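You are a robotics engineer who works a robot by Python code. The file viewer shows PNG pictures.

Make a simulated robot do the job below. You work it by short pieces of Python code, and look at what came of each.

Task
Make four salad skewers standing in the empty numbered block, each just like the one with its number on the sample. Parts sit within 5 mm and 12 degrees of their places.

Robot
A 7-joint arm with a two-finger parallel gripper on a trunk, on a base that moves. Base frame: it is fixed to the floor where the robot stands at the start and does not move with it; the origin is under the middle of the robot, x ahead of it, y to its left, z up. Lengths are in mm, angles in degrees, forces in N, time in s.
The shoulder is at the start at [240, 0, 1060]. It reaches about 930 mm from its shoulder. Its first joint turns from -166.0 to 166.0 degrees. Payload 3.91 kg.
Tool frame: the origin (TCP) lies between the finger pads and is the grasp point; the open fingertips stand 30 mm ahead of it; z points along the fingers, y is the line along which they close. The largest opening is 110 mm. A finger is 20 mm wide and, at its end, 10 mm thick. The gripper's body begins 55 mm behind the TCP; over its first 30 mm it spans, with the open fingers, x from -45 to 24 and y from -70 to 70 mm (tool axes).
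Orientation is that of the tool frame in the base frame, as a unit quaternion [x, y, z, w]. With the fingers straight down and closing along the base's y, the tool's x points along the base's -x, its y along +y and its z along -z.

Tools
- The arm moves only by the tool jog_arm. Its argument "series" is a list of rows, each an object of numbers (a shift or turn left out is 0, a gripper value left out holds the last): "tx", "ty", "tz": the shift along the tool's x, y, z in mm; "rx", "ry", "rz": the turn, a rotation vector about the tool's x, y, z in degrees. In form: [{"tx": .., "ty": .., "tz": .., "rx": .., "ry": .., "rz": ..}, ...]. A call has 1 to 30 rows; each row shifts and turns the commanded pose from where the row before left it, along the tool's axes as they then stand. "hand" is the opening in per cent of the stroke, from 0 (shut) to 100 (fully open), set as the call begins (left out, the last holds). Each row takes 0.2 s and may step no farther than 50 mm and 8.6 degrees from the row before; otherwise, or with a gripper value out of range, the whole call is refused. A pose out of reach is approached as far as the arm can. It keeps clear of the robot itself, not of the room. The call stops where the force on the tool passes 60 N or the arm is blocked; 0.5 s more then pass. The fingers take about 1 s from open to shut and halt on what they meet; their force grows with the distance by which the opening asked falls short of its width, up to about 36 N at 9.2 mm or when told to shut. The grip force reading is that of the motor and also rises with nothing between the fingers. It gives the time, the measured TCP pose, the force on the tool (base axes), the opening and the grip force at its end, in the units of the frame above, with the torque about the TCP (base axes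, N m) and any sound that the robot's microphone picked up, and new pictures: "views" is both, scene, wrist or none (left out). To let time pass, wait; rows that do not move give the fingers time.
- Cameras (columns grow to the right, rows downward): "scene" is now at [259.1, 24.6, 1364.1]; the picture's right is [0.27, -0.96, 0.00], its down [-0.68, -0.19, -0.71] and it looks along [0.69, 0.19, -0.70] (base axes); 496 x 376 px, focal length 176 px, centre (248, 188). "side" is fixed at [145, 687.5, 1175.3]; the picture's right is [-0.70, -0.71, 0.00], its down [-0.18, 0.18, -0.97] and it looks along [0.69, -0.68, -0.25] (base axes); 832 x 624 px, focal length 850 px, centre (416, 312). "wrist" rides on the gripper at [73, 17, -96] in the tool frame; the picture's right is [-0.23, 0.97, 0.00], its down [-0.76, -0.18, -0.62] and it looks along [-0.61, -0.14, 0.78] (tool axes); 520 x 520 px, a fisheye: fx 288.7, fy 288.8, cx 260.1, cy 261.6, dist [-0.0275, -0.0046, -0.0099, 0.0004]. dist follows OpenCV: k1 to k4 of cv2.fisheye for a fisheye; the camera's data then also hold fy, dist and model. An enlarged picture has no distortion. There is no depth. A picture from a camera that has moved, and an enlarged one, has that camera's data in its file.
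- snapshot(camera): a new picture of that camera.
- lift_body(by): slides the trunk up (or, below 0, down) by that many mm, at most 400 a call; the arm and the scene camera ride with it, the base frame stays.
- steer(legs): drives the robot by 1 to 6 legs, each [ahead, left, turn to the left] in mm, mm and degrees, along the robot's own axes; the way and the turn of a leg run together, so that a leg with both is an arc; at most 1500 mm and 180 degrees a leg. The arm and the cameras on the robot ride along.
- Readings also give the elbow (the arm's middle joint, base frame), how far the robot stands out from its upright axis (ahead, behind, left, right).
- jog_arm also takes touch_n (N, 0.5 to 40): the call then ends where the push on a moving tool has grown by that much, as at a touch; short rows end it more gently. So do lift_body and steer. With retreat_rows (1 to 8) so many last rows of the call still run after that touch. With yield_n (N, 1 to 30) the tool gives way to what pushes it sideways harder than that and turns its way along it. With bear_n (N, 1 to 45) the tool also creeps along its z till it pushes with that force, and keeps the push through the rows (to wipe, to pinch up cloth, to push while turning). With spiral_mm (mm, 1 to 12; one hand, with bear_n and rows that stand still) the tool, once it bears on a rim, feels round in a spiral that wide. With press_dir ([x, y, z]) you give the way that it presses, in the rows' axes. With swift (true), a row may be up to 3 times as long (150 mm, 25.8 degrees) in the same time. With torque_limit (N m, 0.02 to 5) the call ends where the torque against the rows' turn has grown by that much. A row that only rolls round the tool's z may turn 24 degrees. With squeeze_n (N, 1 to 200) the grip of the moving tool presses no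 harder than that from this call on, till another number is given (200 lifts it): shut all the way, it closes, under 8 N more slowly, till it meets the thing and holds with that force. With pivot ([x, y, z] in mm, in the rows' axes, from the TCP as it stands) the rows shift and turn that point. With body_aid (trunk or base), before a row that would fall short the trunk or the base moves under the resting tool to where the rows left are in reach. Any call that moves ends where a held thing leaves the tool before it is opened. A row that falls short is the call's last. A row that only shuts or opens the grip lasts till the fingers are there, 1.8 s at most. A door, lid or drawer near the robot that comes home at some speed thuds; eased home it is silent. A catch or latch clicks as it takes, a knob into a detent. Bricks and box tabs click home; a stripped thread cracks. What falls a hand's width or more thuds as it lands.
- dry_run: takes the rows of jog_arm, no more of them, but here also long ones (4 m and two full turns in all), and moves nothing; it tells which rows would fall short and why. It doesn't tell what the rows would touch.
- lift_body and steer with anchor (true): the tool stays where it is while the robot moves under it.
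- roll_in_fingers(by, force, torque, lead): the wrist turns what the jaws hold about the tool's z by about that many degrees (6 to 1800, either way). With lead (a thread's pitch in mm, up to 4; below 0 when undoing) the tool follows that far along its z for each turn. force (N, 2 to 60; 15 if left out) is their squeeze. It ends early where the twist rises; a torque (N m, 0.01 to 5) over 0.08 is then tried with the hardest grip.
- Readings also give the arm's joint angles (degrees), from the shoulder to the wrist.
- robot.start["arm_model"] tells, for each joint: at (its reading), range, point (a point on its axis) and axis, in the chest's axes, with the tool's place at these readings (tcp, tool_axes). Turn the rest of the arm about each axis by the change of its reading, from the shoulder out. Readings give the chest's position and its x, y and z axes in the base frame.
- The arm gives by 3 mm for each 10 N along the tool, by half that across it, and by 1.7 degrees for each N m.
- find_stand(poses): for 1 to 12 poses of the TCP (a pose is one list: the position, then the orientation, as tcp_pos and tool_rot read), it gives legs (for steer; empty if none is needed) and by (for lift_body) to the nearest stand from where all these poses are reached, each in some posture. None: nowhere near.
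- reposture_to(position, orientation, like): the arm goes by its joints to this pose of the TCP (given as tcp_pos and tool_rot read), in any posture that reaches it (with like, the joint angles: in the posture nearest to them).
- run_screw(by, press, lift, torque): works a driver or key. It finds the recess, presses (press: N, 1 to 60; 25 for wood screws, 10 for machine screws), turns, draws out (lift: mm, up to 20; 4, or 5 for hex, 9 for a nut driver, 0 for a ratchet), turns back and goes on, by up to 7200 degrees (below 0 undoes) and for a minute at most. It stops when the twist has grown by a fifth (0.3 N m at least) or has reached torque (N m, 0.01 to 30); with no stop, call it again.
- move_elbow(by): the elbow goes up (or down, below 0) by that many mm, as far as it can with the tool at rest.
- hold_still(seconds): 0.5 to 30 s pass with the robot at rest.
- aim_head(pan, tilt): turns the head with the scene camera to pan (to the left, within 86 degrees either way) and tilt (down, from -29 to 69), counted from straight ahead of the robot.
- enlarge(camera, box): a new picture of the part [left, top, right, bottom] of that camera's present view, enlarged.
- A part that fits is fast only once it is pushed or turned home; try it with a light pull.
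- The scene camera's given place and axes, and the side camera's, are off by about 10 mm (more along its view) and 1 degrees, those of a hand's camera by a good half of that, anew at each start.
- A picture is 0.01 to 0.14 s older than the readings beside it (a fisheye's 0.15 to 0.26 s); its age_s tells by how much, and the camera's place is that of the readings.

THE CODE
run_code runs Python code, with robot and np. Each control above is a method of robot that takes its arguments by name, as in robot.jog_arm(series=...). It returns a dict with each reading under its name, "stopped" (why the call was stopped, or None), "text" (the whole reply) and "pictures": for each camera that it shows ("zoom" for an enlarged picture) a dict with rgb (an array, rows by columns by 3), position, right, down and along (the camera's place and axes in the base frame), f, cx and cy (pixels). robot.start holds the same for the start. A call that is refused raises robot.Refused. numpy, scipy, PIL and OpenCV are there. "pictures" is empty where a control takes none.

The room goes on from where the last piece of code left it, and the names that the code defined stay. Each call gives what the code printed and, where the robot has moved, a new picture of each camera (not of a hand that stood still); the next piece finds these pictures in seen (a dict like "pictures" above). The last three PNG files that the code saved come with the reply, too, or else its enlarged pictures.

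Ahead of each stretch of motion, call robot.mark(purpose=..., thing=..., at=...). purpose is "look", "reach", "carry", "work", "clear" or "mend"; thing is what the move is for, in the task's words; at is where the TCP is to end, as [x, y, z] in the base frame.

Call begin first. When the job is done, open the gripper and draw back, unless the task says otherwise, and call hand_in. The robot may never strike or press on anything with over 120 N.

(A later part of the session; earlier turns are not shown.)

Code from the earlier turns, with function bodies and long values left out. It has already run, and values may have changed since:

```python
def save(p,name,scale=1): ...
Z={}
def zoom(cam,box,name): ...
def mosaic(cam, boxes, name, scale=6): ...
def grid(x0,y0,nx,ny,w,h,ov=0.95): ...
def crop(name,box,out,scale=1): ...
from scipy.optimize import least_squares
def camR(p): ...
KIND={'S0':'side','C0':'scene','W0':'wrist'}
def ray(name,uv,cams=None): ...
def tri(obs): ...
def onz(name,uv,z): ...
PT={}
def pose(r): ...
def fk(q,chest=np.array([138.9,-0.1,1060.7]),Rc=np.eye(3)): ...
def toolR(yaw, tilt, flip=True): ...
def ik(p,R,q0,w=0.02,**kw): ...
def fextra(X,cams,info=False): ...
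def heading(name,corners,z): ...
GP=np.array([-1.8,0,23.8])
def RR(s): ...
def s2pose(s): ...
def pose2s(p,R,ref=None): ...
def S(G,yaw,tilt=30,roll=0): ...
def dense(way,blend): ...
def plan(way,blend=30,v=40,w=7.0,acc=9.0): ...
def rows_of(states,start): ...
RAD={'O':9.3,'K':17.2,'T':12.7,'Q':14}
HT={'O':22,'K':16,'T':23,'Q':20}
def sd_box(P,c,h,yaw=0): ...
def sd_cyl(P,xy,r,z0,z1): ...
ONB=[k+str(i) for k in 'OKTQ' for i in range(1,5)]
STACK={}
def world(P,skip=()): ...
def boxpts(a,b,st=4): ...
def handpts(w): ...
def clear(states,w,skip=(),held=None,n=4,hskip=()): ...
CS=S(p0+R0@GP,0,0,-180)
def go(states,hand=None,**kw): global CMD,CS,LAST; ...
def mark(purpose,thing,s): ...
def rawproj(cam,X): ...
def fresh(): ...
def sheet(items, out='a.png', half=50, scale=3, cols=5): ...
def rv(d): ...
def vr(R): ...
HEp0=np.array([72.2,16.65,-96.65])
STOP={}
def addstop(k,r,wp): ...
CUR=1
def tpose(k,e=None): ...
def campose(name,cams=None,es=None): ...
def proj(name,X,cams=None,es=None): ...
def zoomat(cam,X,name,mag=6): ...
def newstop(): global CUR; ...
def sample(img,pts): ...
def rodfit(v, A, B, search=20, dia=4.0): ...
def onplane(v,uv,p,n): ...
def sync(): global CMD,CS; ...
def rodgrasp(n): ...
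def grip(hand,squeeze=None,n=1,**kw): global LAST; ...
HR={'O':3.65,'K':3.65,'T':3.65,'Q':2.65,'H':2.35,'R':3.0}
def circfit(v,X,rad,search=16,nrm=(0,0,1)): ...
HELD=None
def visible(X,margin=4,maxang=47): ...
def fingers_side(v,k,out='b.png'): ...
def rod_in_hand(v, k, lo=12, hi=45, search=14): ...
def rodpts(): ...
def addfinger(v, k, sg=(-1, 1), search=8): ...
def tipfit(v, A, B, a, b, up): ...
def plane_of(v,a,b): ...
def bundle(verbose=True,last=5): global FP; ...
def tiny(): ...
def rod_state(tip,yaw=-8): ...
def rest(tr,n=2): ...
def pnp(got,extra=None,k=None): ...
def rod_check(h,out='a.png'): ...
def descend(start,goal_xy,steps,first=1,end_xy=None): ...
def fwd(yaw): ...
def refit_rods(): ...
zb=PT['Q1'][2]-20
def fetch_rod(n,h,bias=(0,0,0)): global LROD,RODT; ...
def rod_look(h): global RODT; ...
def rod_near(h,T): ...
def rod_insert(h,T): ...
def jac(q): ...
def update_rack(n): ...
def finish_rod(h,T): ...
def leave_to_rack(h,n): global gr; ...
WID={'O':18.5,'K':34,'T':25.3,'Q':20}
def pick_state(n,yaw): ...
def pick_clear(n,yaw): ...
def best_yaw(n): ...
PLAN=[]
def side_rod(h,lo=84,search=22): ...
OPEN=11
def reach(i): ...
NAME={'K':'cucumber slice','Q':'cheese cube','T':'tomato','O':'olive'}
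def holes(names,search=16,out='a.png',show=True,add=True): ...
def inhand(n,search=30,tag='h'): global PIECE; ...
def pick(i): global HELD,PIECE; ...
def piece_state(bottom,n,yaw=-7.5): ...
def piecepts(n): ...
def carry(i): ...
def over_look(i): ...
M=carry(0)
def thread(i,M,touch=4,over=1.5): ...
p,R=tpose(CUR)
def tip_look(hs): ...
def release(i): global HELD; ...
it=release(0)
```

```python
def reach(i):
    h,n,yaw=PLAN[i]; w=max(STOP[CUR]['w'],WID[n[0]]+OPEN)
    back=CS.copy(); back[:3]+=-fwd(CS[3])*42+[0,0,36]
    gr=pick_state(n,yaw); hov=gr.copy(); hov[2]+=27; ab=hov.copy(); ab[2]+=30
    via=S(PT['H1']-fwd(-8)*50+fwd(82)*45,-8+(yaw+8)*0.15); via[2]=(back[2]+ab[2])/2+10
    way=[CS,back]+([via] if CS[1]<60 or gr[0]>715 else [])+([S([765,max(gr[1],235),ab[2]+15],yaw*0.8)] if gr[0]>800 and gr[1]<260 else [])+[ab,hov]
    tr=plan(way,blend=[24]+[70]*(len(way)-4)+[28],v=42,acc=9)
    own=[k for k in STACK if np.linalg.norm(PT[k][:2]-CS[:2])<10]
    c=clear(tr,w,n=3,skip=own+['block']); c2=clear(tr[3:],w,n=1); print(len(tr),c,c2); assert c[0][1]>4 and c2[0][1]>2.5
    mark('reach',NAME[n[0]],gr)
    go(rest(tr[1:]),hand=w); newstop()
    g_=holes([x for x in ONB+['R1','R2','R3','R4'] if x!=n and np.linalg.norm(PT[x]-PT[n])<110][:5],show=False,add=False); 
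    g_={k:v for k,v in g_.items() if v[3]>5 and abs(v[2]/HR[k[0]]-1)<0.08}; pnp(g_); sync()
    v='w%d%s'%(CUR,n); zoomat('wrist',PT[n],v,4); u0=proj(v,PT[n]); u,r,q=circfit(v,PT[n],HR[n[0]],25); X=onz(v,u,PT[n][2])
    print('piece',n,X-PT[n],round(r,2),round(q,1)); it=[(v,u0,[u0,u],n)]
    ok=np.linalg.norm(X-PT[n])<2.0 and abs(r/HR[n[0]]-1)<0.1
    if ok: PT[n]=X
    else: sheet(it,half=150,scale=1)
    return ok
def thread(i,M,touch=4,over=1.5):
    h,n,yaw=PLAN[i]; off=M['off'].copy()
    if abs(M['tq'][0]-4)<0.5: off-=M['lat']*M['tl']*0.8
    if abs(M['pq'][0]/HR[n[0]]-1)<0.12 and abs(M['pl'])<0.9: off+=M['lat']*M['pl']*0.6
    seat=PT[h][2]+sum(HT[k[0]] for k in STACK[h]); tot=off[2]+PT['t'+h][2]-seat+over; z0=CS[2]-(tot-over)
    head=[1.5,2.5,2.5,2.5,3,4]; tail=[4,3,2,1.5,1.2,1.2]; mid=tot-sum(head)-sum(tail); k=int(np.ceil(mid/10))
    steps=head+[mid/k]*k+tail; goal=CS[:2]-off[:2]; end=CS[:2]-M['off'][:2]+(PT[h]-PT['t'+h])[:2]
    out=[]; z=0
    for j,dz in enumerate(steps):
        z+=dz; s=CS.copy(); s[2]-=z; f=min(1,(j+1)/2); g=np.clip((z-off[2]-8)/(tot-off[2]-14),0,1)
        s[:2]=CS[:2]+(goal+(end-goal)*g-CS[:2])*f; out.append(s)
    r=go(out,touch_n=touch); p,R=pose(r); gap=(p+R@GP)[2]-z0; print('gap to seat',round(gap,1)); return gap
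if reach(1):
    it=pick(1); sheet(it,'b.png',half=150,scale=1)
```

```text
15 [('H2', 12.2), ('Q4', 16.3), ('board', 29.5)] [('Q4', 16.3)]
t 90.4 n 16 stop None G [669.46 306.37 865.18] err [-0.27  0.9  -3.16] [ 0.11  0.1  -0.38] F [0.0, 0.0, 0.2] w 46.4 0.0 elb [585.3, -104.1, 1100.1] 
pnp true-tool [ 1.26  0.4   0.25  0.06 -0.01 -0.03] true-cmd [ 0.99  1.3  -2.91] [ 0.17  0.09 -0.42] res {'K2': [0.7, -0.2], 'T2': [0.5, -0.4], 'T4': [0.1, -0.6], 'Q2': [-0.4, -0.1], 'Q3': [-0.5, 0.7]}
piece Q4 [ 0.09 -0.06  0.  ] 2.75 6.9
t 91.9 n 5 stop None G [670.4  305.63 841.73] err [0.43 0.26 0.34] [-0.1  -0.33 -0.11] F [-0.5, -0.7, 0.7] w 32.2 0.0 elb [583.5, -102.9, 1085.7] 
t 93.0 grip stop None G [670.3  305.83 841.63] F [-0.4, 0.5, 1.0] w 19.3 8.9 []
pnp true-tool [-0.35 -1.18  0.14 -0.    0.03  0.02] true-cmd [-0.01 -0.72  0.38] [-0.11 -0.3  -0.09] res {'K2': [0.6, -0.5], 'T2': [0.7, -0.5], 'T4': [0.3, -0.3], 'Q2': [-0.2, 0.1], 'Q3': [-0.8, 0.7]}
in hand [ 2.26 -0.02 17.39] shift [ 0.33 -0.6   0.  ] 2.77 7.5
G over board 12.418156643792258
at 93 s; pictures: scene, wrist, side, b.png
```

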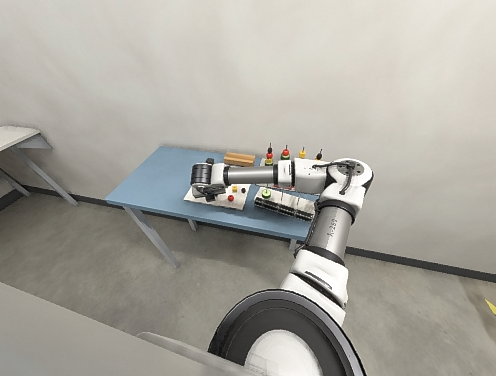

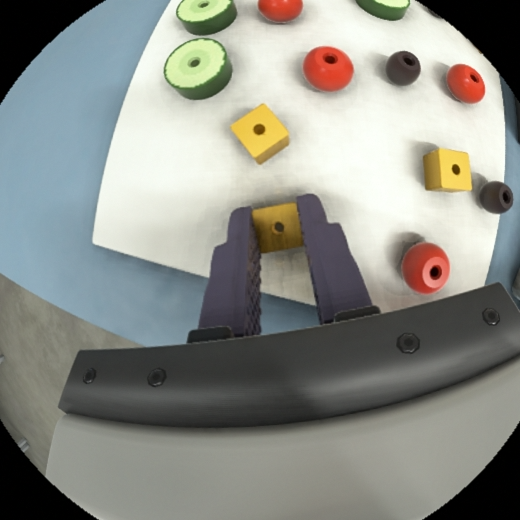

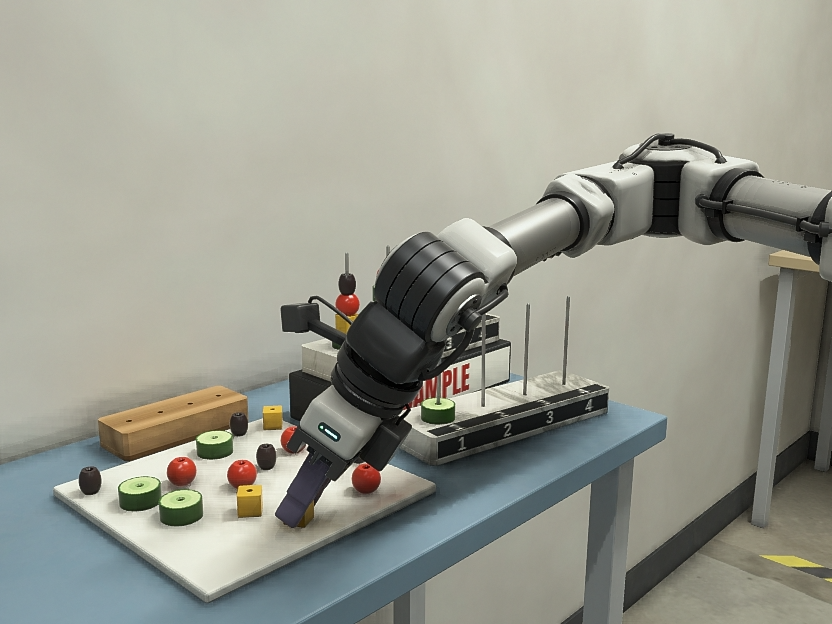

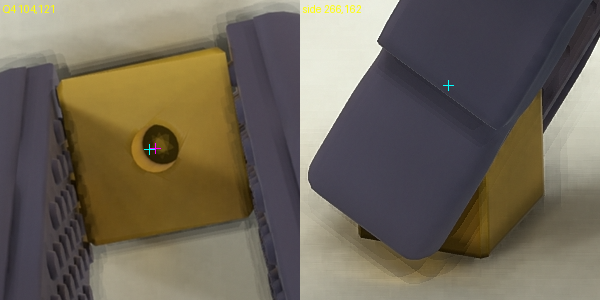

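```python
M=carry(1)
```

```text
16 [('held-H1', 7.5), ('H1', 10.8), ('held-Q3', 19.5), ('board', 20.3)]
t 96.5 n 17 stop None G [716.32  88.57 979.87] err [0.16 1.13 2.55] [-0.13 -0.22  0.46] F [0.4, -0.6, -0.6] w 19.4 8.7 elb [491.9, -244.2, 1160.7] 
pnp true-tool [ 0.07 -0.55 -0.95  0.04  0.06 -0.09] true-cmd [0.23 0.57 1.59] [-0.09 -0.15  0.37] res {'O4': [-0.3, 0.1], 'Q2': [-0.5, 0.0], 'T4': [0.5, -0.3], 'T3': [0.2, -0.5], 'Q1': [-0.3, -0.7], 'O3': [-0.5, -0.6], 'R3': [0.4, 0.9], 'R4': [0.6, 1.9]}
in hand [ 2.32 -0.01 17.42] shift [ 0.07 -0.01  0.  ] 2.78 7.2
side: tip lateral 0.13 4.0 7.5 piece lateral 1.72 dz 0.12 1.17 3.5
piece-tip [0.4  0.57 9.13] lean [ 3.02 -4.37]
at 97 s; pictures: scene, wrist, side, a.png
```

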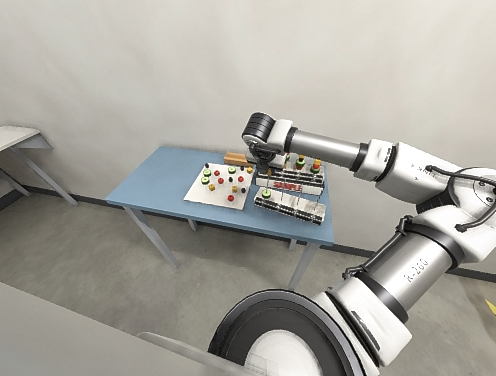

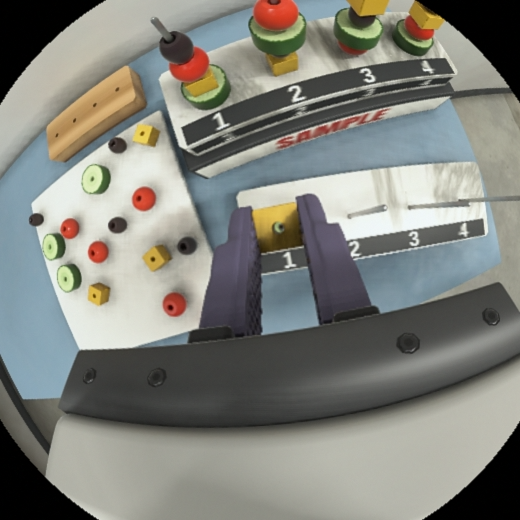

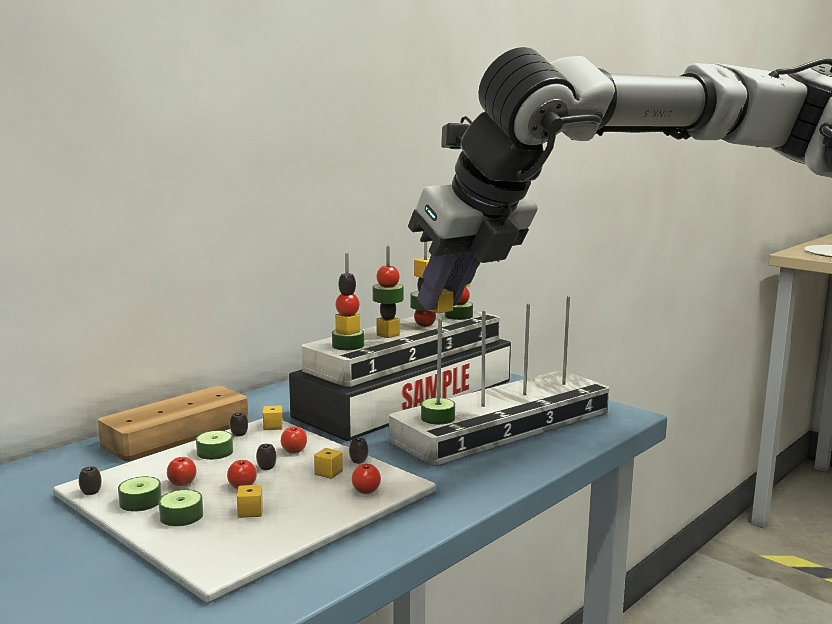

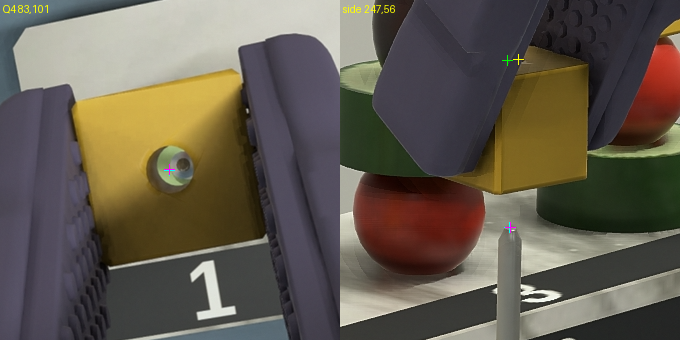

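```python
def place_and_next(i,M,nxt=True):
    gap=thread(i,M)
    if gap>2.5: tiny(); return False
    it=release(i)
    if nxt and i+1<len(PLAN):
        if reach(i+1): it+=pick(i+1)
        else: sheet(it,'b.png',half=110,scale=1); return False
    sheet(it,'b.png',half=110,scale=1); return True
place_and_next(1,M)
```

```text
t 102.4 n 20 stop stopped in row 20: the force on the tool changed by as much as was asked; the commanded pose now lies on the row's line, as far along as the tool got G [712.92  92.67 880.47] err [-0.05  0.89  2.18] [-0.11 -0.05  0.09] F [-0.7, -0.1, -0.1] w 19.4 8.1 elb [504.1, -239.7, 1112.1] 
gap to seat 0.7
t 103.2 grip stop None G [714.92  92.57 879.87] F [-0.4, -0.9, 0.7] w 30.5 0.0 []
pnp true-tool [-0.77 -0.74 -0.15  0.01  0.01 -0.07] true-cmd [1.18 0.05 1.43] [-0.1  -0.04  0.02] res {'O4': [0.2, 0.2], 'Q2': [-0.0, 0.3], 'T3': [0.4, -0.5], 'O3': [-0.2, -0.6]}
tip H1 lean [ 3.55 -2.61] moved [0.53 1.76] 0.86 7.8
13 [('T4', 8.9), ('H2', 13.2), ('board', 29.5)] [('T4', 8.9)]
t 106.1 n 14 stop None G [674.54 226.65 869.54] err [1.15 0.46 1.24] [ 0.1   0.25 -0.29] F [-0.2, -0.2, -0.6] w 37.4 0.1 elb [576.8, -116.8, 1116.6] 
pnp true-tool [-1.19 -0.47 -0.44 -0.01 -0.04  0.03] true-cmd [-0.04 -0.01  0.79] [ 0.1   0.2  -0.26] res {'O4': [-0.2, -0.2], 'Q2': [0.2, 0.3], 'Q3': [-0.2, 0.0]}
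piece T4 [-0.08  0.04  0.  ] 3.78 5.3
t 107.6 n 6 stop None G [671.85 225.77 840.74] err [-1.47 -0.48 -0.56] [0.01 0.25 0.04] F [-0.3, 0.0, 0.3] w 37.4 0.0 elb [583.3, -112.2, 1099.8] 
t 109.0 grip stop None G [671.75 225.87 840.74] F [-0.3, 0.7, 0.6] w 25.5 8.8 []
pnp true-tool [ 0.35  1.   -0.04  0.06 -0.    0.17] true-cmd [-1.23  0.62 -0.6 ] [0.07 0.25 0.22] res {'O4': [-0.3, -0.5], 'Q2': [0.0, 0.1], 'Q3': [-0.1, 0.4]}
in hand [ 5.15 -0.   14.41] shift [0.05 0.49 0.  ] 3.78 6.7
G over board 11.348851746388164
at 109 s; pictures: scene, wrist, side, b.png
```

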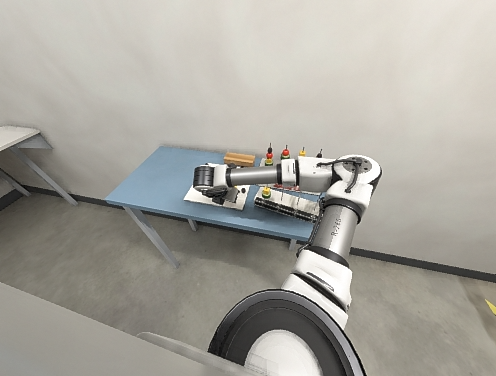

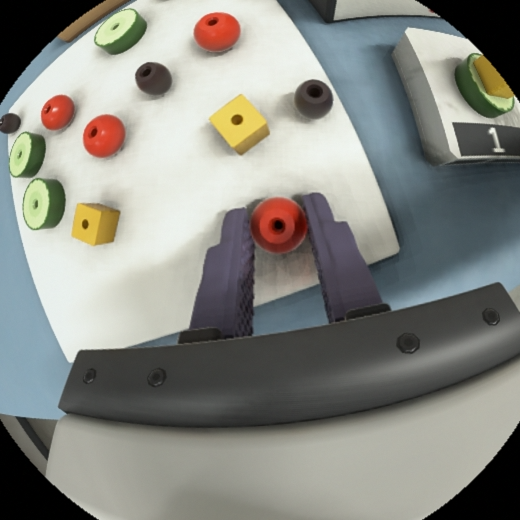

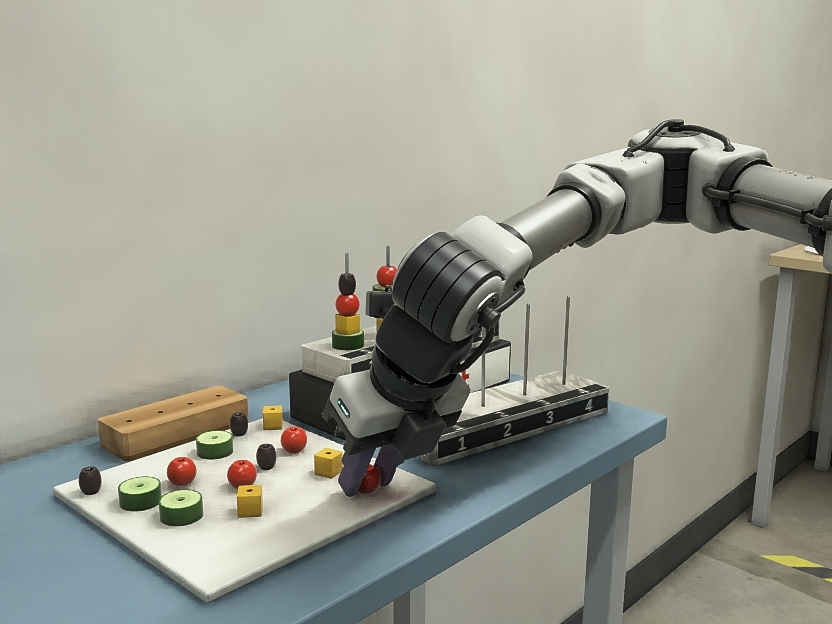

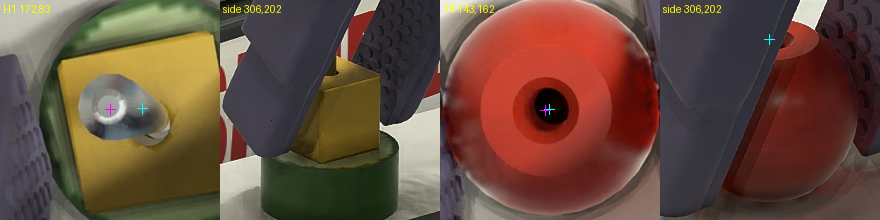

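```python
M=carry(2)
```

```text
15 [('held-H1', 7.5), ('H1', 12.2), ('board', 18.4), ('table', 26.4)]
t 112.3 n 16 stop None G [715.05  89.93 977.14] err [-0.48  0.54  0.88] [ 0.06 -0.01 -0.32] F [0.2, -0.3, 0.5] w 25.5 9.0 elb [494.3, -239.6, 1147.1] 
pnp true-tool [ 0.38 -1.3  -0.26 -0.03  0.01  0.06] true-cmd [-0.09 -0.76  0.62] [ 0.03  0.01 -0.26] res {'O4': [-0.1, -0.0], 'Q2': [0.1, 0.4], 'T3': [0.6, -0.2], 'Q1': [-0.4, -0.6], 'O3': [-0.3, -0.5], 'O2': [-0.1, -0.3], 'R4': [0.7, 2.2]}
in hand [ 5.16  0.02 14.41] shift [ 0.   -0.02  0.  ] 3.79 6.3
side: tip lateral 0.06 4.1 7.8 piece lateral 4.31 dz -1.37 -0.0 10.9
piece-tip [-0.1  -0.82  8.12] lean [ 3.55 -2.61]
at 112 s; pictures: scene, wrist, side, a.png
```

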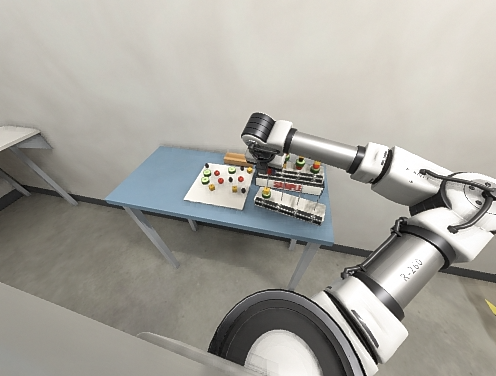

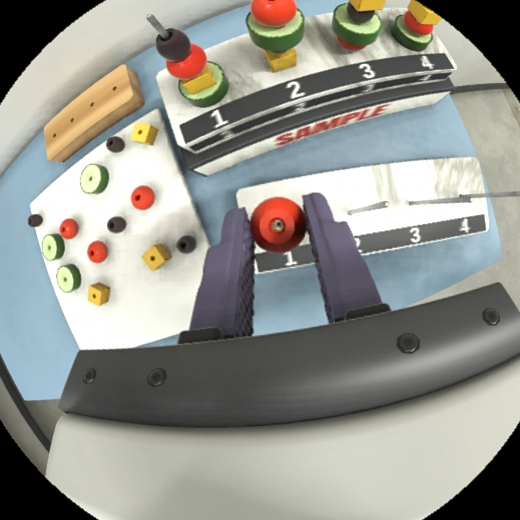

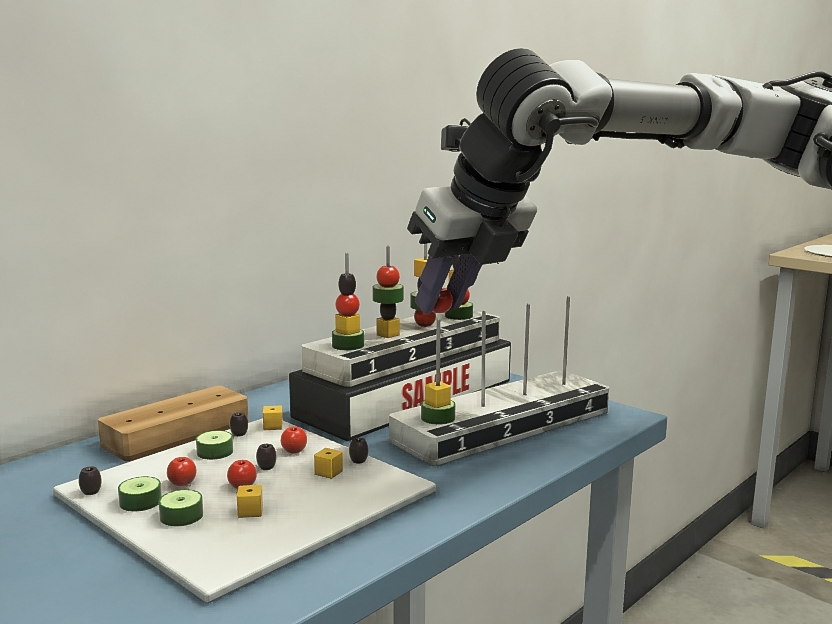

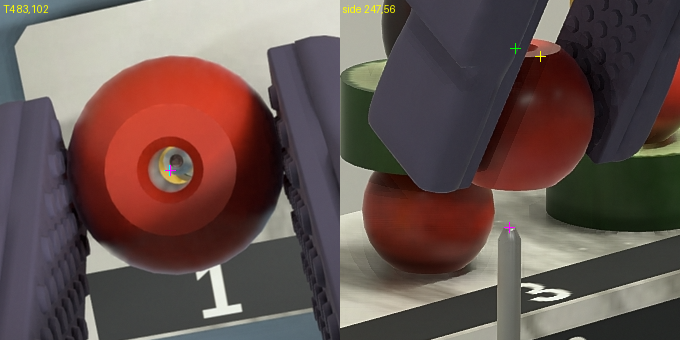

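```python
place_and_next(2,M)
```

```text
t 117.0 n 18 stop None G [711.85  90.78 898.14] err [-0.13 -1.24  0.88] [-0.05 -0.01 -0.09] F [-0.6, -0.2, 2.4] w 25.5 9.0 elb [502.4, -241.8, 1109.7] 
gap to seat -0.6
t 117.8 grip stop None G [712.15  91.18 897.74] F [-0.1, -0.4, -0.2] w 35.6 0.1 []
pnp true-tool [ 0.13 -0.07 -0.2   0.08 -0.04  0.05] true-cmd [ 0.29 -0.92  0.28] [ 0.03 -0.05 -0.03] res {'O4': [-0.1, -0.2], 'Q2': [0.1, -0.0], 'T3': [0.3, 0.3], 'Q1': [-1.0, -0.1], 'O3': [0.1, 0.1]}
tip H1 lean [ 0.1 -0.4] moved [-3.46  2.2 ] 0.84 8.7
18 [('O4', 11.5), ('Q2', 20.1), ('H2', 25.4)] [('O4', 11.5)]
t 121.6 n 19 stop None G [728.36 189.43 867.49] err [ 1.31  0.2  -0.86] [-0.07  0.07  0.1 ] F [0.2, 0.0, 1.0] w 35.6 0.0 elb [585.6, -54.7, 1146.5] 
pnp true-tool [-0.15  0.71  0.62  0.03  0.01 -0.04] true-cmd [ 1.16  0.91 -0.24] [-0.03  0.08  0.07] res {'O3': [-0.4, -0.1], 'T3': [0.0, 0.4]}
piece O4 [ 0.13 -0.16  0.  ] 3.76 4.2
t 122.9 n 5 stop None G [725.79 187.57 841.11] err [-1.52 -1.54 -0.26] [ 0.01 -0.23  0.18] F [-0.4, 0.1, -0.2] w 30.0 0.0 elb [588.0, -53.2, 1133.3] 
t 124.5 grip stop None G [725.89 187.67 840.71] F [0.1, 0.8, -0.7] w 18.5 10.0 []
pnp true-tool [-0.05 -0.11 -0.2  -0.   -0.05 -0.04] true-cmd [-1.47 -1.55 -0.86] [ 0.01 -0.28  0.14] res {'O3': [-0.2, 0.0], 'T3': [0.0, -0.2]}
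in hand [ 2.99 -0.05 14.02] shift [-1.73 -0.87  0.  ] 3.78 4.2
G over board 11.160627688974728
at 125 s; pictures: scene, wrist, side, b.png
```

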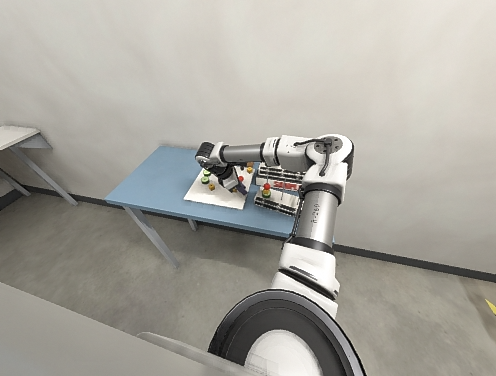

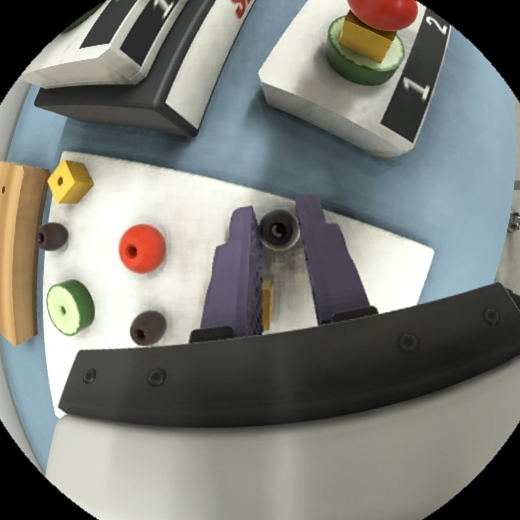

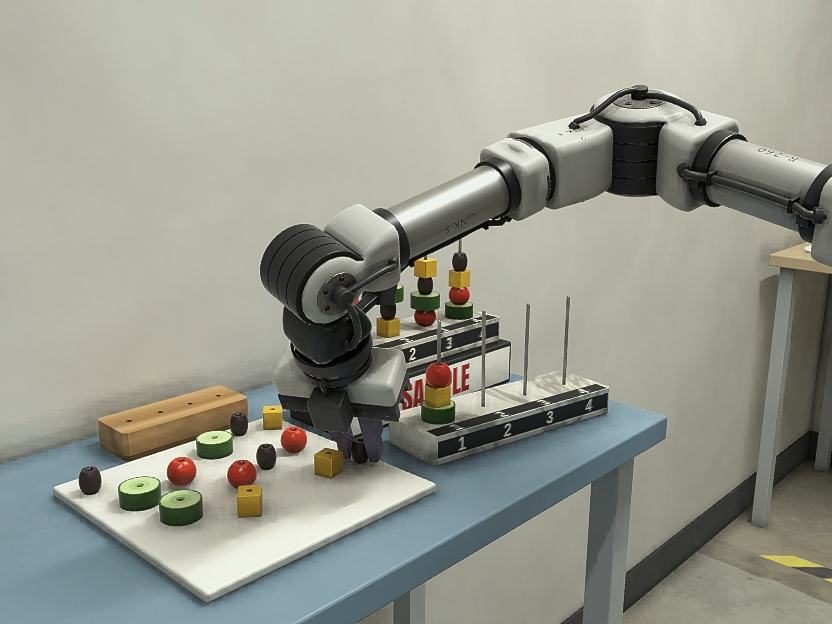

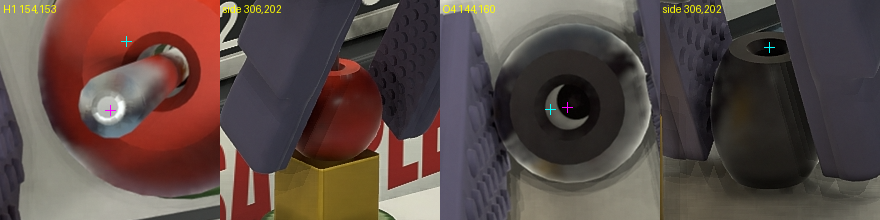

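```python
def chain(verbose=False):
    ks=[k for k in sorted(STOP) if 0<k<100 or k>103]; E=np.zeros(6); out=[]; prev=0
    for j,k in enumerate(ks):
        s=STOP[k]
        if j+1<len(ks) and np.allclose(STOP[ks[j+1]]['cmd'][0],s['cmd'][0]) and np.linalg.norm(s['cmd'][0]-tpose(k)[0])>1e-6: continue
        p,R=tpose(k); d=np.concatenate([p-s['cmd'][0],vr(R@s['cmd'][1].T)])
        mv=s['cmd'][0]-tpose(prev)[0]
        E=E+d; E[:3]+=np.cross(np.radians(E[3:]-d[3:]),mv); prev=k; out.append((k,E.copy()))
        if verbose: print(k,(p+R@GP).round(0),'d',d[:3].round(1),'E',E.round(2))
    return out
_=chain(True); tiny()
```

```text
1 [887. 325. 951.] d [0.7 2.6 1.7] E [ 0.74  2.61  1.65  0.2   0.13 -0.07]
2 [934. 325. 904.] d [-0.   0.6 -0.4] E [ 0.6   3.32  1.16 -0.18  0.01 -0.13]
4 [655. -91. 949.] d [ 0.7 -3.3 -0.3] E [ 0.31  0.86  2.23  0.2  -0.18  0.02]
5 [687. -92. 934.] d [ 0.8 -0.  -0.8] E [ 1.2   0.91  1.48 -0.12  0.03  0.2 ]
6 [685. -91. 906.] d [-2.1  1.1  2.6] E [-0.88  1.9   4.09 -0.21 -0.28  0.19]
7 [901. 286. 939.] d [ 1.4 -1.1  0.8] E [-0.86  1.63  4.57 -0.1  -0.3  -0.08]
8 [936. 290. 903.] d [ 0.3  0.2 -1.6] E [-0.35  1.68  3.13  0.06 -0.06 -0.05]
9 [695. -33. 942.] d [-0.6 -1.8  2.1] E [-1.27  0.01  4.63 -0.15  0.15  0.08]
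10 [697. -30. 932.] d [ 0.7  1.  -0.3] E [-0.59  1.03  4.29 -0.24 -0.3   0.01]
11 [697. -30. 905.] d [0.9 0.5 2.9] E [ 0.52  1.41  7.21 -0.12 -0.15  0.05]
12 [893. 251. 938.] d [ 0.3  0.2 -0.7] E [0.47 1.8  6.49 0.08 0.16 0.04]
13 [929. 252. 906.] d [-0.8 -1.   1.2] E [-0.44  0.85  7.57 -0.07  0.09  0.06]
14 [704.  31. 940.] d [ 0.6 -0.7 -2. ] E [ 0.48 -0.03  6.16  0.01 -0.05  0.13]
15 [703.  32. 937.] d [-0.3  1.4  1. ] E [ 0.16  1.4   7.15  0.17 -0.06  0.15]
16 [703.  30. 908.] d [-0.5 -0.1  2.3] E [-0.31  1.36  9.45  0.27 -0.12  0.17]
17 [904. 216. 937.] d [ 0.9 -1.1 -1.5] E [-0.03  0.7   9.2   0.01 -0.04  0.07]
18 [939. 218. 906.] d [0.1 0.6 1.1] E [ 0.08  1.32 10.36 -0.25  0.16 -0.18]
19 [714.  90. 942.] d [ 0.9 -2.  -1.1] E [ 0.68  0.24 10.46 -0.06  0.04 -0.05]
20 [714.  92. 934.] d [ 0.1  0.9 -0.9] E [ 0.76  1.16  9.59  0.25 -0.06 -0.02]
21 [713.  92. 906.] d [0.  0.8 1.3] E [ 0.84  2.05 10.91  0.01 -0.07  0.03]
22 [714.  92. 906.] d [ 0.1  0.1 -0.1] E [ 0.97  2.2  10.84  0.01 -0.06  0.05]
23 [686. 383. 868.] d [-0.8 -0.7 -0.6] E [-0.06  1.49 10.29 -0.16 -0.13  0.22]
24 [687. 385. 841.] d [-0.2  0.8 -0.4] E [-0.25  2.19  9.89  0.03 -0.04 -0.19]
25 [714.  92. 977.] d [0.6 0.4 0.5] E [-0.74  2.46 10.25 -0.06  0.03 -0.26]
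27 [714.  91. 863.] d [ 0.7 -0.6  1.7] E [-0.12  1.72 11.97 -0.11  0.11  0.34]
28 [671. 307. 865.] d [ 1.   1.3 -2.9] E [-0.35  2.77  8.75  0.06  0.2  -0.08]
29 [670. 305. 842.] d [-0.  -0.7  0.4] E [-0.45  2.08  9.13 -0.05 -0.09 -0.17]
30 [716.  88. 979.] d [0.2 0.6 1.6] E [-1.07  2.63 10.98 -0.14 -0.25  0.2 ]
31 [714.  92. 880.] d [1.2 0.  1.4] E [ 0.53  2.41 12.38 -0.24 -0.29  0.22]
32 [673. 226. 869.] d [-0.  -0.   0.8] E [ 0.04  2.2  12.4  -0.15 -0.09 -0.05]
33 [672. 227. 841.] d [-1.2  0.6 -0.6] E [-1.14  2.75 11.8  -0.08  0.16  0.17]
34 [715.  89. 977.] d [-0.1 -0.8  0.6] E [-0.44  2.29 12.48 -0.04  0.17 -0.09]
35 [712.  91. 898.] d [ 0.3 -0.9  0.3] E [-0.38  1.32 12.76 -0.02  0.12 -0.12]
36 [728. 190. 868.] d [ 1.2  0.9 -0.2] E [ 0.95  2.18 12.44 -0.05  0.2  -0.06]
37 [726. 188. 841.] d [-1.5 -1.6 -0.9] E [-0.62  0.6  11.59 -0.04 -0.07  0.09]
at 125 s; pictures: a.png
```

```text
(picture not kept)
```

```python
def bias():
    E=np.array([e for _,e in chain()]); b=0.85*(E[-12:,:2].mean(0)-E[-1,:2]); return np.clip(b,-1.5,1.5)
def pick(i):
    global PIECE,HELD
    h,n,yaw=PLAN[i]; gr=pick_state(n,yaw); gr[:2]-=bias(); w=WID[n[0]]+OPEN
    go(plan([CS,gr],v=10,acc=4.5)[1:],hand=w); r=grip(0,10); newstop(); sync(); ONB.remove(n); HELD=n
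    g_=holes([x for x in ONB+['R1','R2','R3','R4'] if np.linalg.norm(PT[x]-PT[n])<110][:5],show=False,add=False)
    g_={k:v for k,v in g_.items() if v[3]>5 and abs(v[2]/HR[k[0]]-1)<0.08}; pnp(g_); sync()
    p,R=tpose(CUR); PIECE=(R.T@(PT[n]-p),R.T@np.array([0,0,1.])); it=[inhand(n)]
    print('G over board',round(CS[2]-zb,1))
    v='s%dh'%CUR; c=p+R@(PIECE[0]-PIECE[1]*HT[n[0]]/2); zoomat('side',c,v); it.append((v,proj(v,c),[proj(v,p+R@PIECE[0])],'side'))
    return it
def carry(i):
    h,n,yaw=PLAN[i]; tg=piece_state(PT['t'+h]+[0,0,7.5],n); tg[:2]-=bias(); ab=tg.copy(); ab[2]+=16
    up=CS.copy(); up[2]=ab[2]+2; way=[CS,up]
    if CS[0]>770: way.append(S([735,max(190,min(CS[1]-15,250)),ab[2]+2],(CS[3]*0.4+tg[3]*0.6)))
    way+=[ab,tg]
    tr=plan(way,blend=[118]+[70]*(len(way)-4)+[15],v=42,acc=9)
    c=clear(tr[2:],STOP[CUR]['w'],held=piecepts(n),n=4,hskip=('board','table')); print(len(tr),c); assert c[0][1]>4
    mark('carry',NAME[n[0]],piece_state(PT[h]+[0,0,sum(HT[k[0]] for k in STACK[h])],n))
    go(rest(tr[1:])); return over_look(i)
_thread=thread
def thread(i,M,**kw):
    M=dict(M); b=bias(); M['off']=M['off']+np.array([*b,0])*0.8; print('bias',b); return _thread(i,M,**kw)
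def pnp(got,extra=None,k=None):
    k=CUR if k is None else k; s=STOP[k]
    def res(e):
        p,R=tpose(k,e); r=[(p-s['p'])/0.6,e[3:]/0.07,(p-s['pc'])/0.5,vr(R@s['Rc'].T)/0.07]
        for n,(v,u,_,_) in got.items(): r.append((proj(v,PT[n],None,{k:e})-u)/0.9)
        return np.concatenate(r)
    o=least_squares(res,s['e'],loss='soft_l1',f_scale=2); s['e']=o.x; p,R=tpose(k)
    rs={n:float(np.round(np.linalg.norm(proj(v,PT[n])-u),1)) for n,(v,u,_,_) in got.items()}
    print('pnp',len(got),'true-cmd',(p-s['cmd'][0]).round(1),{n:x for n,x in rs.items() if x>2} or '')
M=carry(3)
```

```text
17 [('held-H1', 7.5), ('H1', 10.5), ('Q2', 17.6), ('held-Q2', 17.7)]
t 128.2 n 18 stop None G [714.99  92.38 978.41] err [1.05 2.35 2.42] [-0.05  0.02 -0.24] F [0.3, 0.5, -0.2] w 18.5 10.0 elb [490.6, -236.5, 1168.4] 
pnp 8 true-cmd [0.5 0.6 2. ] 
in hand [ 3.01 -0.07 14.03] shift [ 0.03  0.01 -0.  ] 3.76 5.1
side: tip lateral 0.12 4.0 7.7 piece lateral 2.64 dz -0.44 3.59 3.4
piece-tip [ 0.26 -0.77  9.52] lean [ 0.1 -0.4]
at 128 s; pictures: scene, wrist, side, a.png
```

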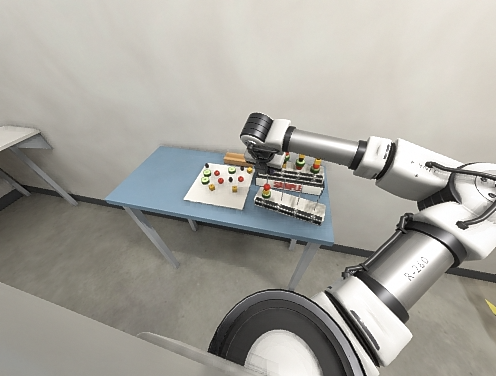

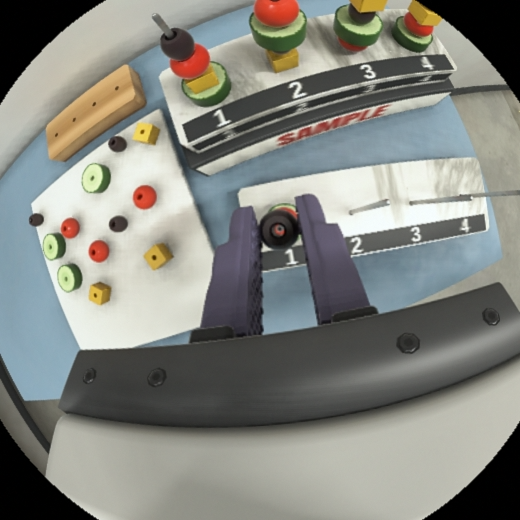

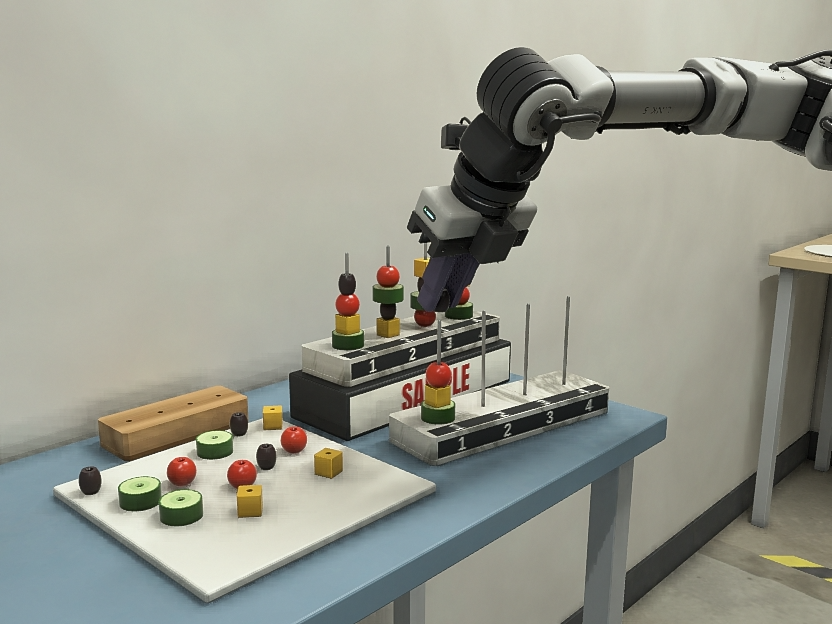

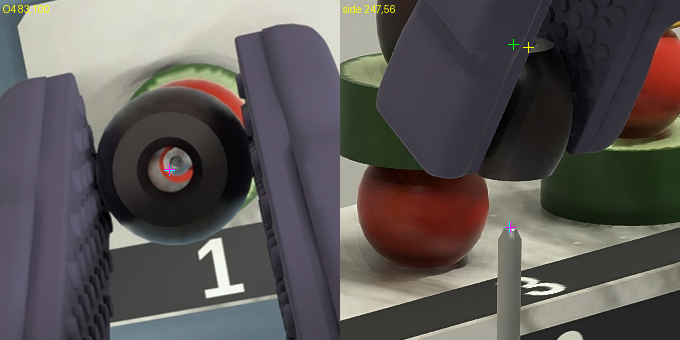

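```python
place_and_next(3,M)
```

```text
bias [-0.1   0.67]
t 132.4 n 15 stop stopped in row 15: the force on the tool changed by as much as was asked; the commanded pose now lies on the row's line, as far along as the tool got G [712.69  92.08 922.01] err [-1.46  0.86  2.02] [-0.05  0.04  0.01] F [-0.5, 0.4, 0.4] w 18.5 9.7 elb [498.2, -241.6, 1142.5] 
gap to seat 0.5
t 133.2 grip stop None G [712.79  92.18 922.01] F [0.3, -0.2, 0.2] w 28.7 0.1 []
pnp 6 true-cmd [-0.6  0.6  1.8] 
tip H1 lean [-0.38 -0.23] moved [-0.47  0.18] 0.8 9.2
tip H2 lean [ 1.55 -2.42] moved [-3.02 -0.15] 0.87 6.7
14 [('Q2', 11.0), ('H2', 28.6), ('board', 29.5)] [('Q2', 11.0)]
t 136.3 n 15 stop None G [724.7  227.87 869.34] err [-1.56  0.44  1.04] [-0.22  0.23  0.31] F [0.3, 0.0, 0.1] w 30.8 0.1 elb [555.8, -163.3, 1106.6] 
pnp 4 true-cmd [-1.   0.   1.2] 
piece Q2 [ 0.08 -0.08  0.  ] 2.76 7.2
t 137.8 n 6 stop None G [728.25 226.34 840.73] err [ 2.45 -0.93 -0.66] [ 0.44 -0.11 -0.14] F [-0.3, 0.6, -0.1] w 30.8 0.0 elb [560.3, -161.0, 1088.0] 
t 139.4 grip stop None G [728.25 226.34 840.63] F [-0.7, -0.5, 0.3] w 19.8 10.2 []
pnp 4 true-cmd [ 2.1 -0.5 -0.7] 
in hand [ 1.56 -0.06 15.77] shift [ 0.33 -0.91  0.  ] 2.78 7.2
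G over board 11.3
at 139 s; pictures: scene, wrist, side, b.png
```

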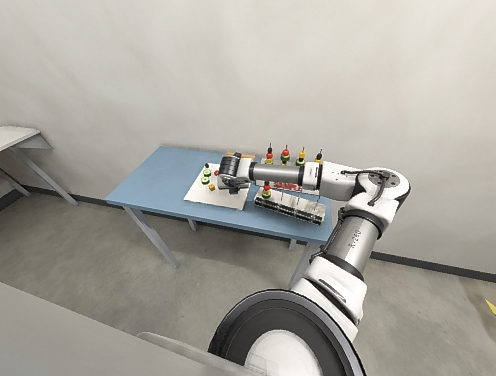

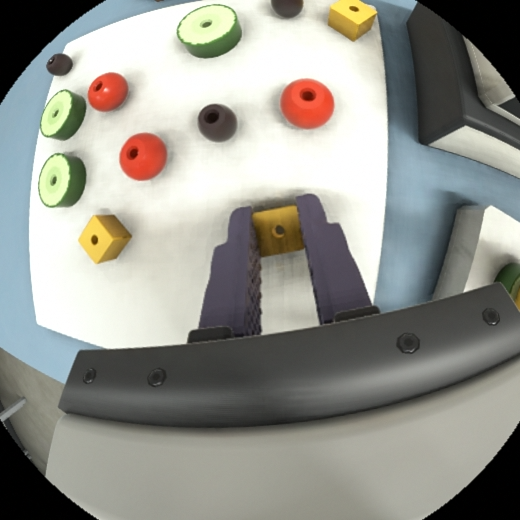

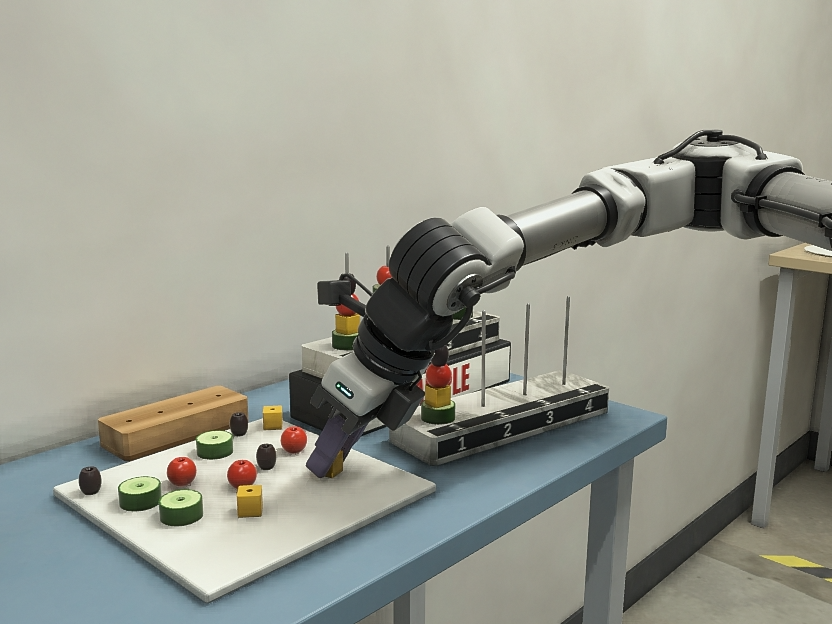

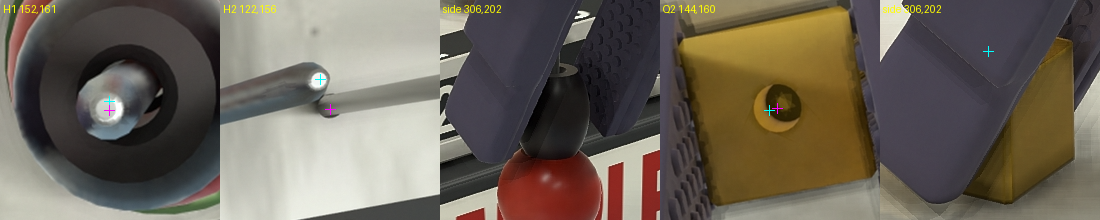

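```python
v=[k for k in Z if k.endswith('tH2') and k[0]=='w'][-1]; PT['tH2']=onz(v,(220,235),PT['tH2'][2]); print(v,PT['tH2']-PT['H2'])
def tip_look(hs):
    it=[]
    for j,h in enumerate(hs):
        t=PT['t'+h]; n0=PT[h]+[0,0,106]
        if not visible(n0,2,46): continue
        dist=np.linalg.norm(n0-(tpose(CUR)[0]+tpose(CUR)[1]@HEp0)); mag=float(np.clip(dist/18,2.2,6))
        v='w%dt%s'%(CUR,h); zoomat('wrist',n0,v,mag); u0=proj(v,t); px=Z[v]['f']/dist
        if j==0: u,r,q=circfit(v,n0,0.88,min(int(5.6*px),100))
        else: u,r,q=circfit(v,t,0.88,int(1.2*px))
        X=onz(v,u,t[2]); br=sample(np.asarray(Z[v]['rgb']).astype(float),u[None]).mean()
        ok=br>140 and 0.7<r<1.05
        print('tip',h,'lean',(X-PT[h])[:2],'moved',(X-t)[:2],round(r,2),round(q,1),int(br),'' if ok else 'REJECTED')
        if ok: PT['t'+h]=X
        it.append((v,u,[u0,u],h))
    return it
M=carry(4)
```

```text
w39tH2 [  4.71  -2.06 106.  ]
15 [('held-H2', 7.5), ('H2', 10.9), ('board', 20.8), ('held-H1', 24.0)]
t 142.7 n 16 stop None G [709.59  30.51 976.31] err [-1.85  2.99  0.  ] [-0.42 -0.43  0.15] F [0.3, 0.6, 0.4] w 19.6 10.6 elb [445.6, -284.1, 1161.7] 
pnp 4 true-cmd [-1.4  2.4  0.5] 
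in hand [ 1.61 -0.09 15.79] shift [0.06 0.03 0.  ] 2.77 7.8
side: tip lateral 0.23 4.0 7.3 piece lateral 1.38 dz -0.78 2.44 2.7
piece-tip [-0.2   1.55  8.1 ] lean [ 4.71 -2.06]
at 143 s; pictures: scene, wrist, side, a.png
```

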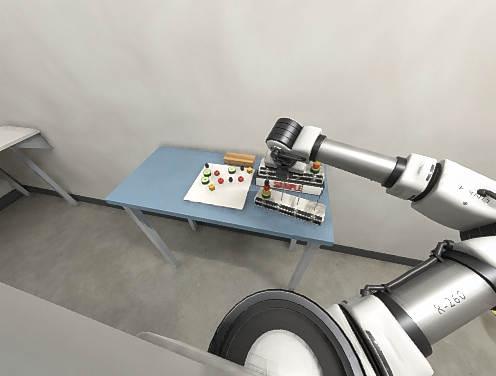

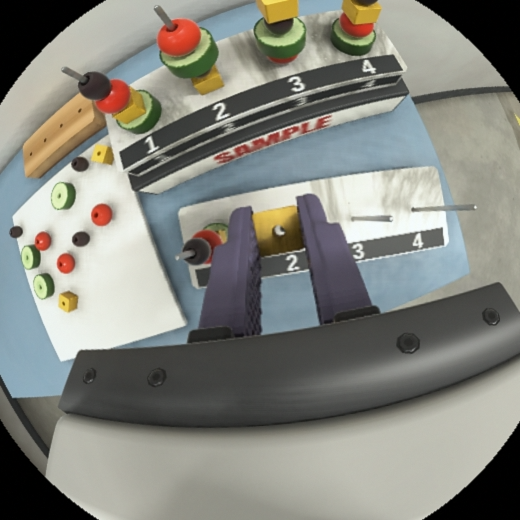

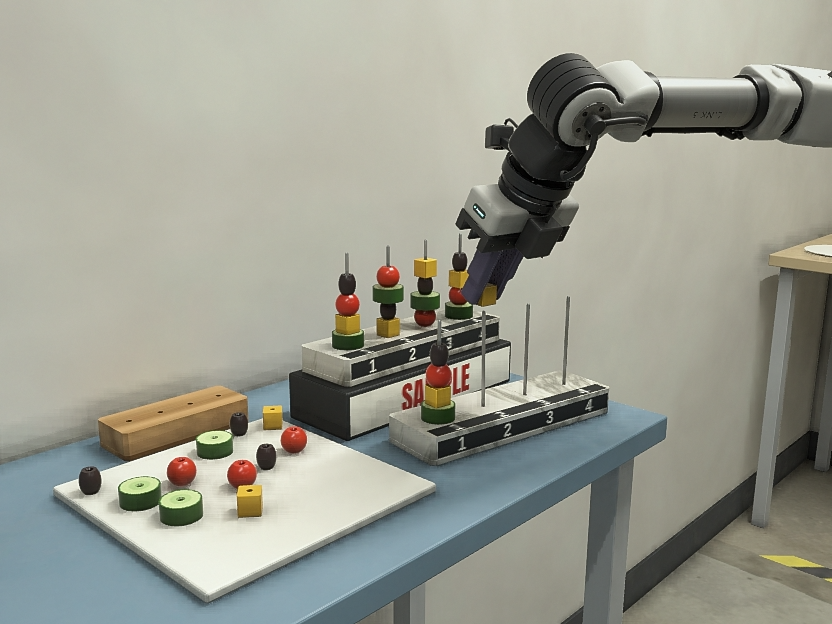

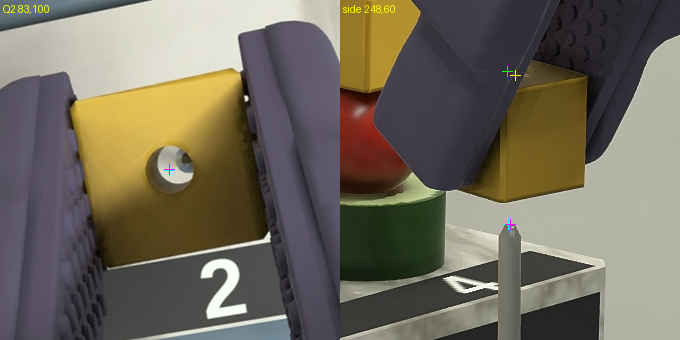

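```python
def thread(i,M,**kw):
    M=dict(M); b=bias(); M['off']=M['off']+np.array([*b,0])*0.8; M['pl']=0.0; print('bias',b); return _thread(i,M,**kw)
place_and_next(4,M)
```

```text
bias [ 0.27 -0.91]
t 148.8 n 21 stop None G [704.63  31.35 862.57] err [-0.56  0.09  1.38] [0.21 0.23 0.12] F [0.3, 0.3, 1.2] w 19.8 10.1 elb [456.4, -287.5, 1104.3] 
gap to seat -0.2
t 149.5 grip stop None G [705.23  30.75 862.27] F [-0.2, -0.5, 0.8] w 29.8 0.0 []
pnp 0 true-cmd [ 0.1 -0.8  0.8] 
tip H2 lean [-2.26  3.52] moved [-6.97  5.58] 0.83 9.4 225 
16 [('O3', 9.6), ('H3', 12.8), ('H1', 13.6)] [('O3', 9.6)]
t 153.0 n 17 stop None G [777.48 262.93 867.33] err [ 0.33 -0.14 -1.06] [-0.23 -0.11 -0.14] F [-1.1, 0.1, -0.3] w 29.8 0.2 elb [597.4, -14.8, 1104.1] 
pnp 4 true-cmd [ 0.4 -0.5 -1.4] 
piece O3 [-0.04 -0.07  0.  ] 3.76 4.9
t 154.3 n 5 stop None G [776.89 264.29 841.91] err [-0.05  1.23  0.64] [ 0.18  0.39 -0.06] F [0.0, -0.1, -0.5] w 29.8 0.0 elb [600.2, -12.8, 1089.8] 
t 156.1 grip stop None G [777.09 264.29 841.81] F [-0.8, 0.5, -0.3] w 18.4 9.3 []
pnp 4 true-cmd [0.3 1.2 0. ] 
in hand [ 3.81 -0.03 15.37] shift [0.73 0.79 0.  ] 3.77 5.6
G over board 11.9
at 156 s; pictures: scene, wrist, side, b.png
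```

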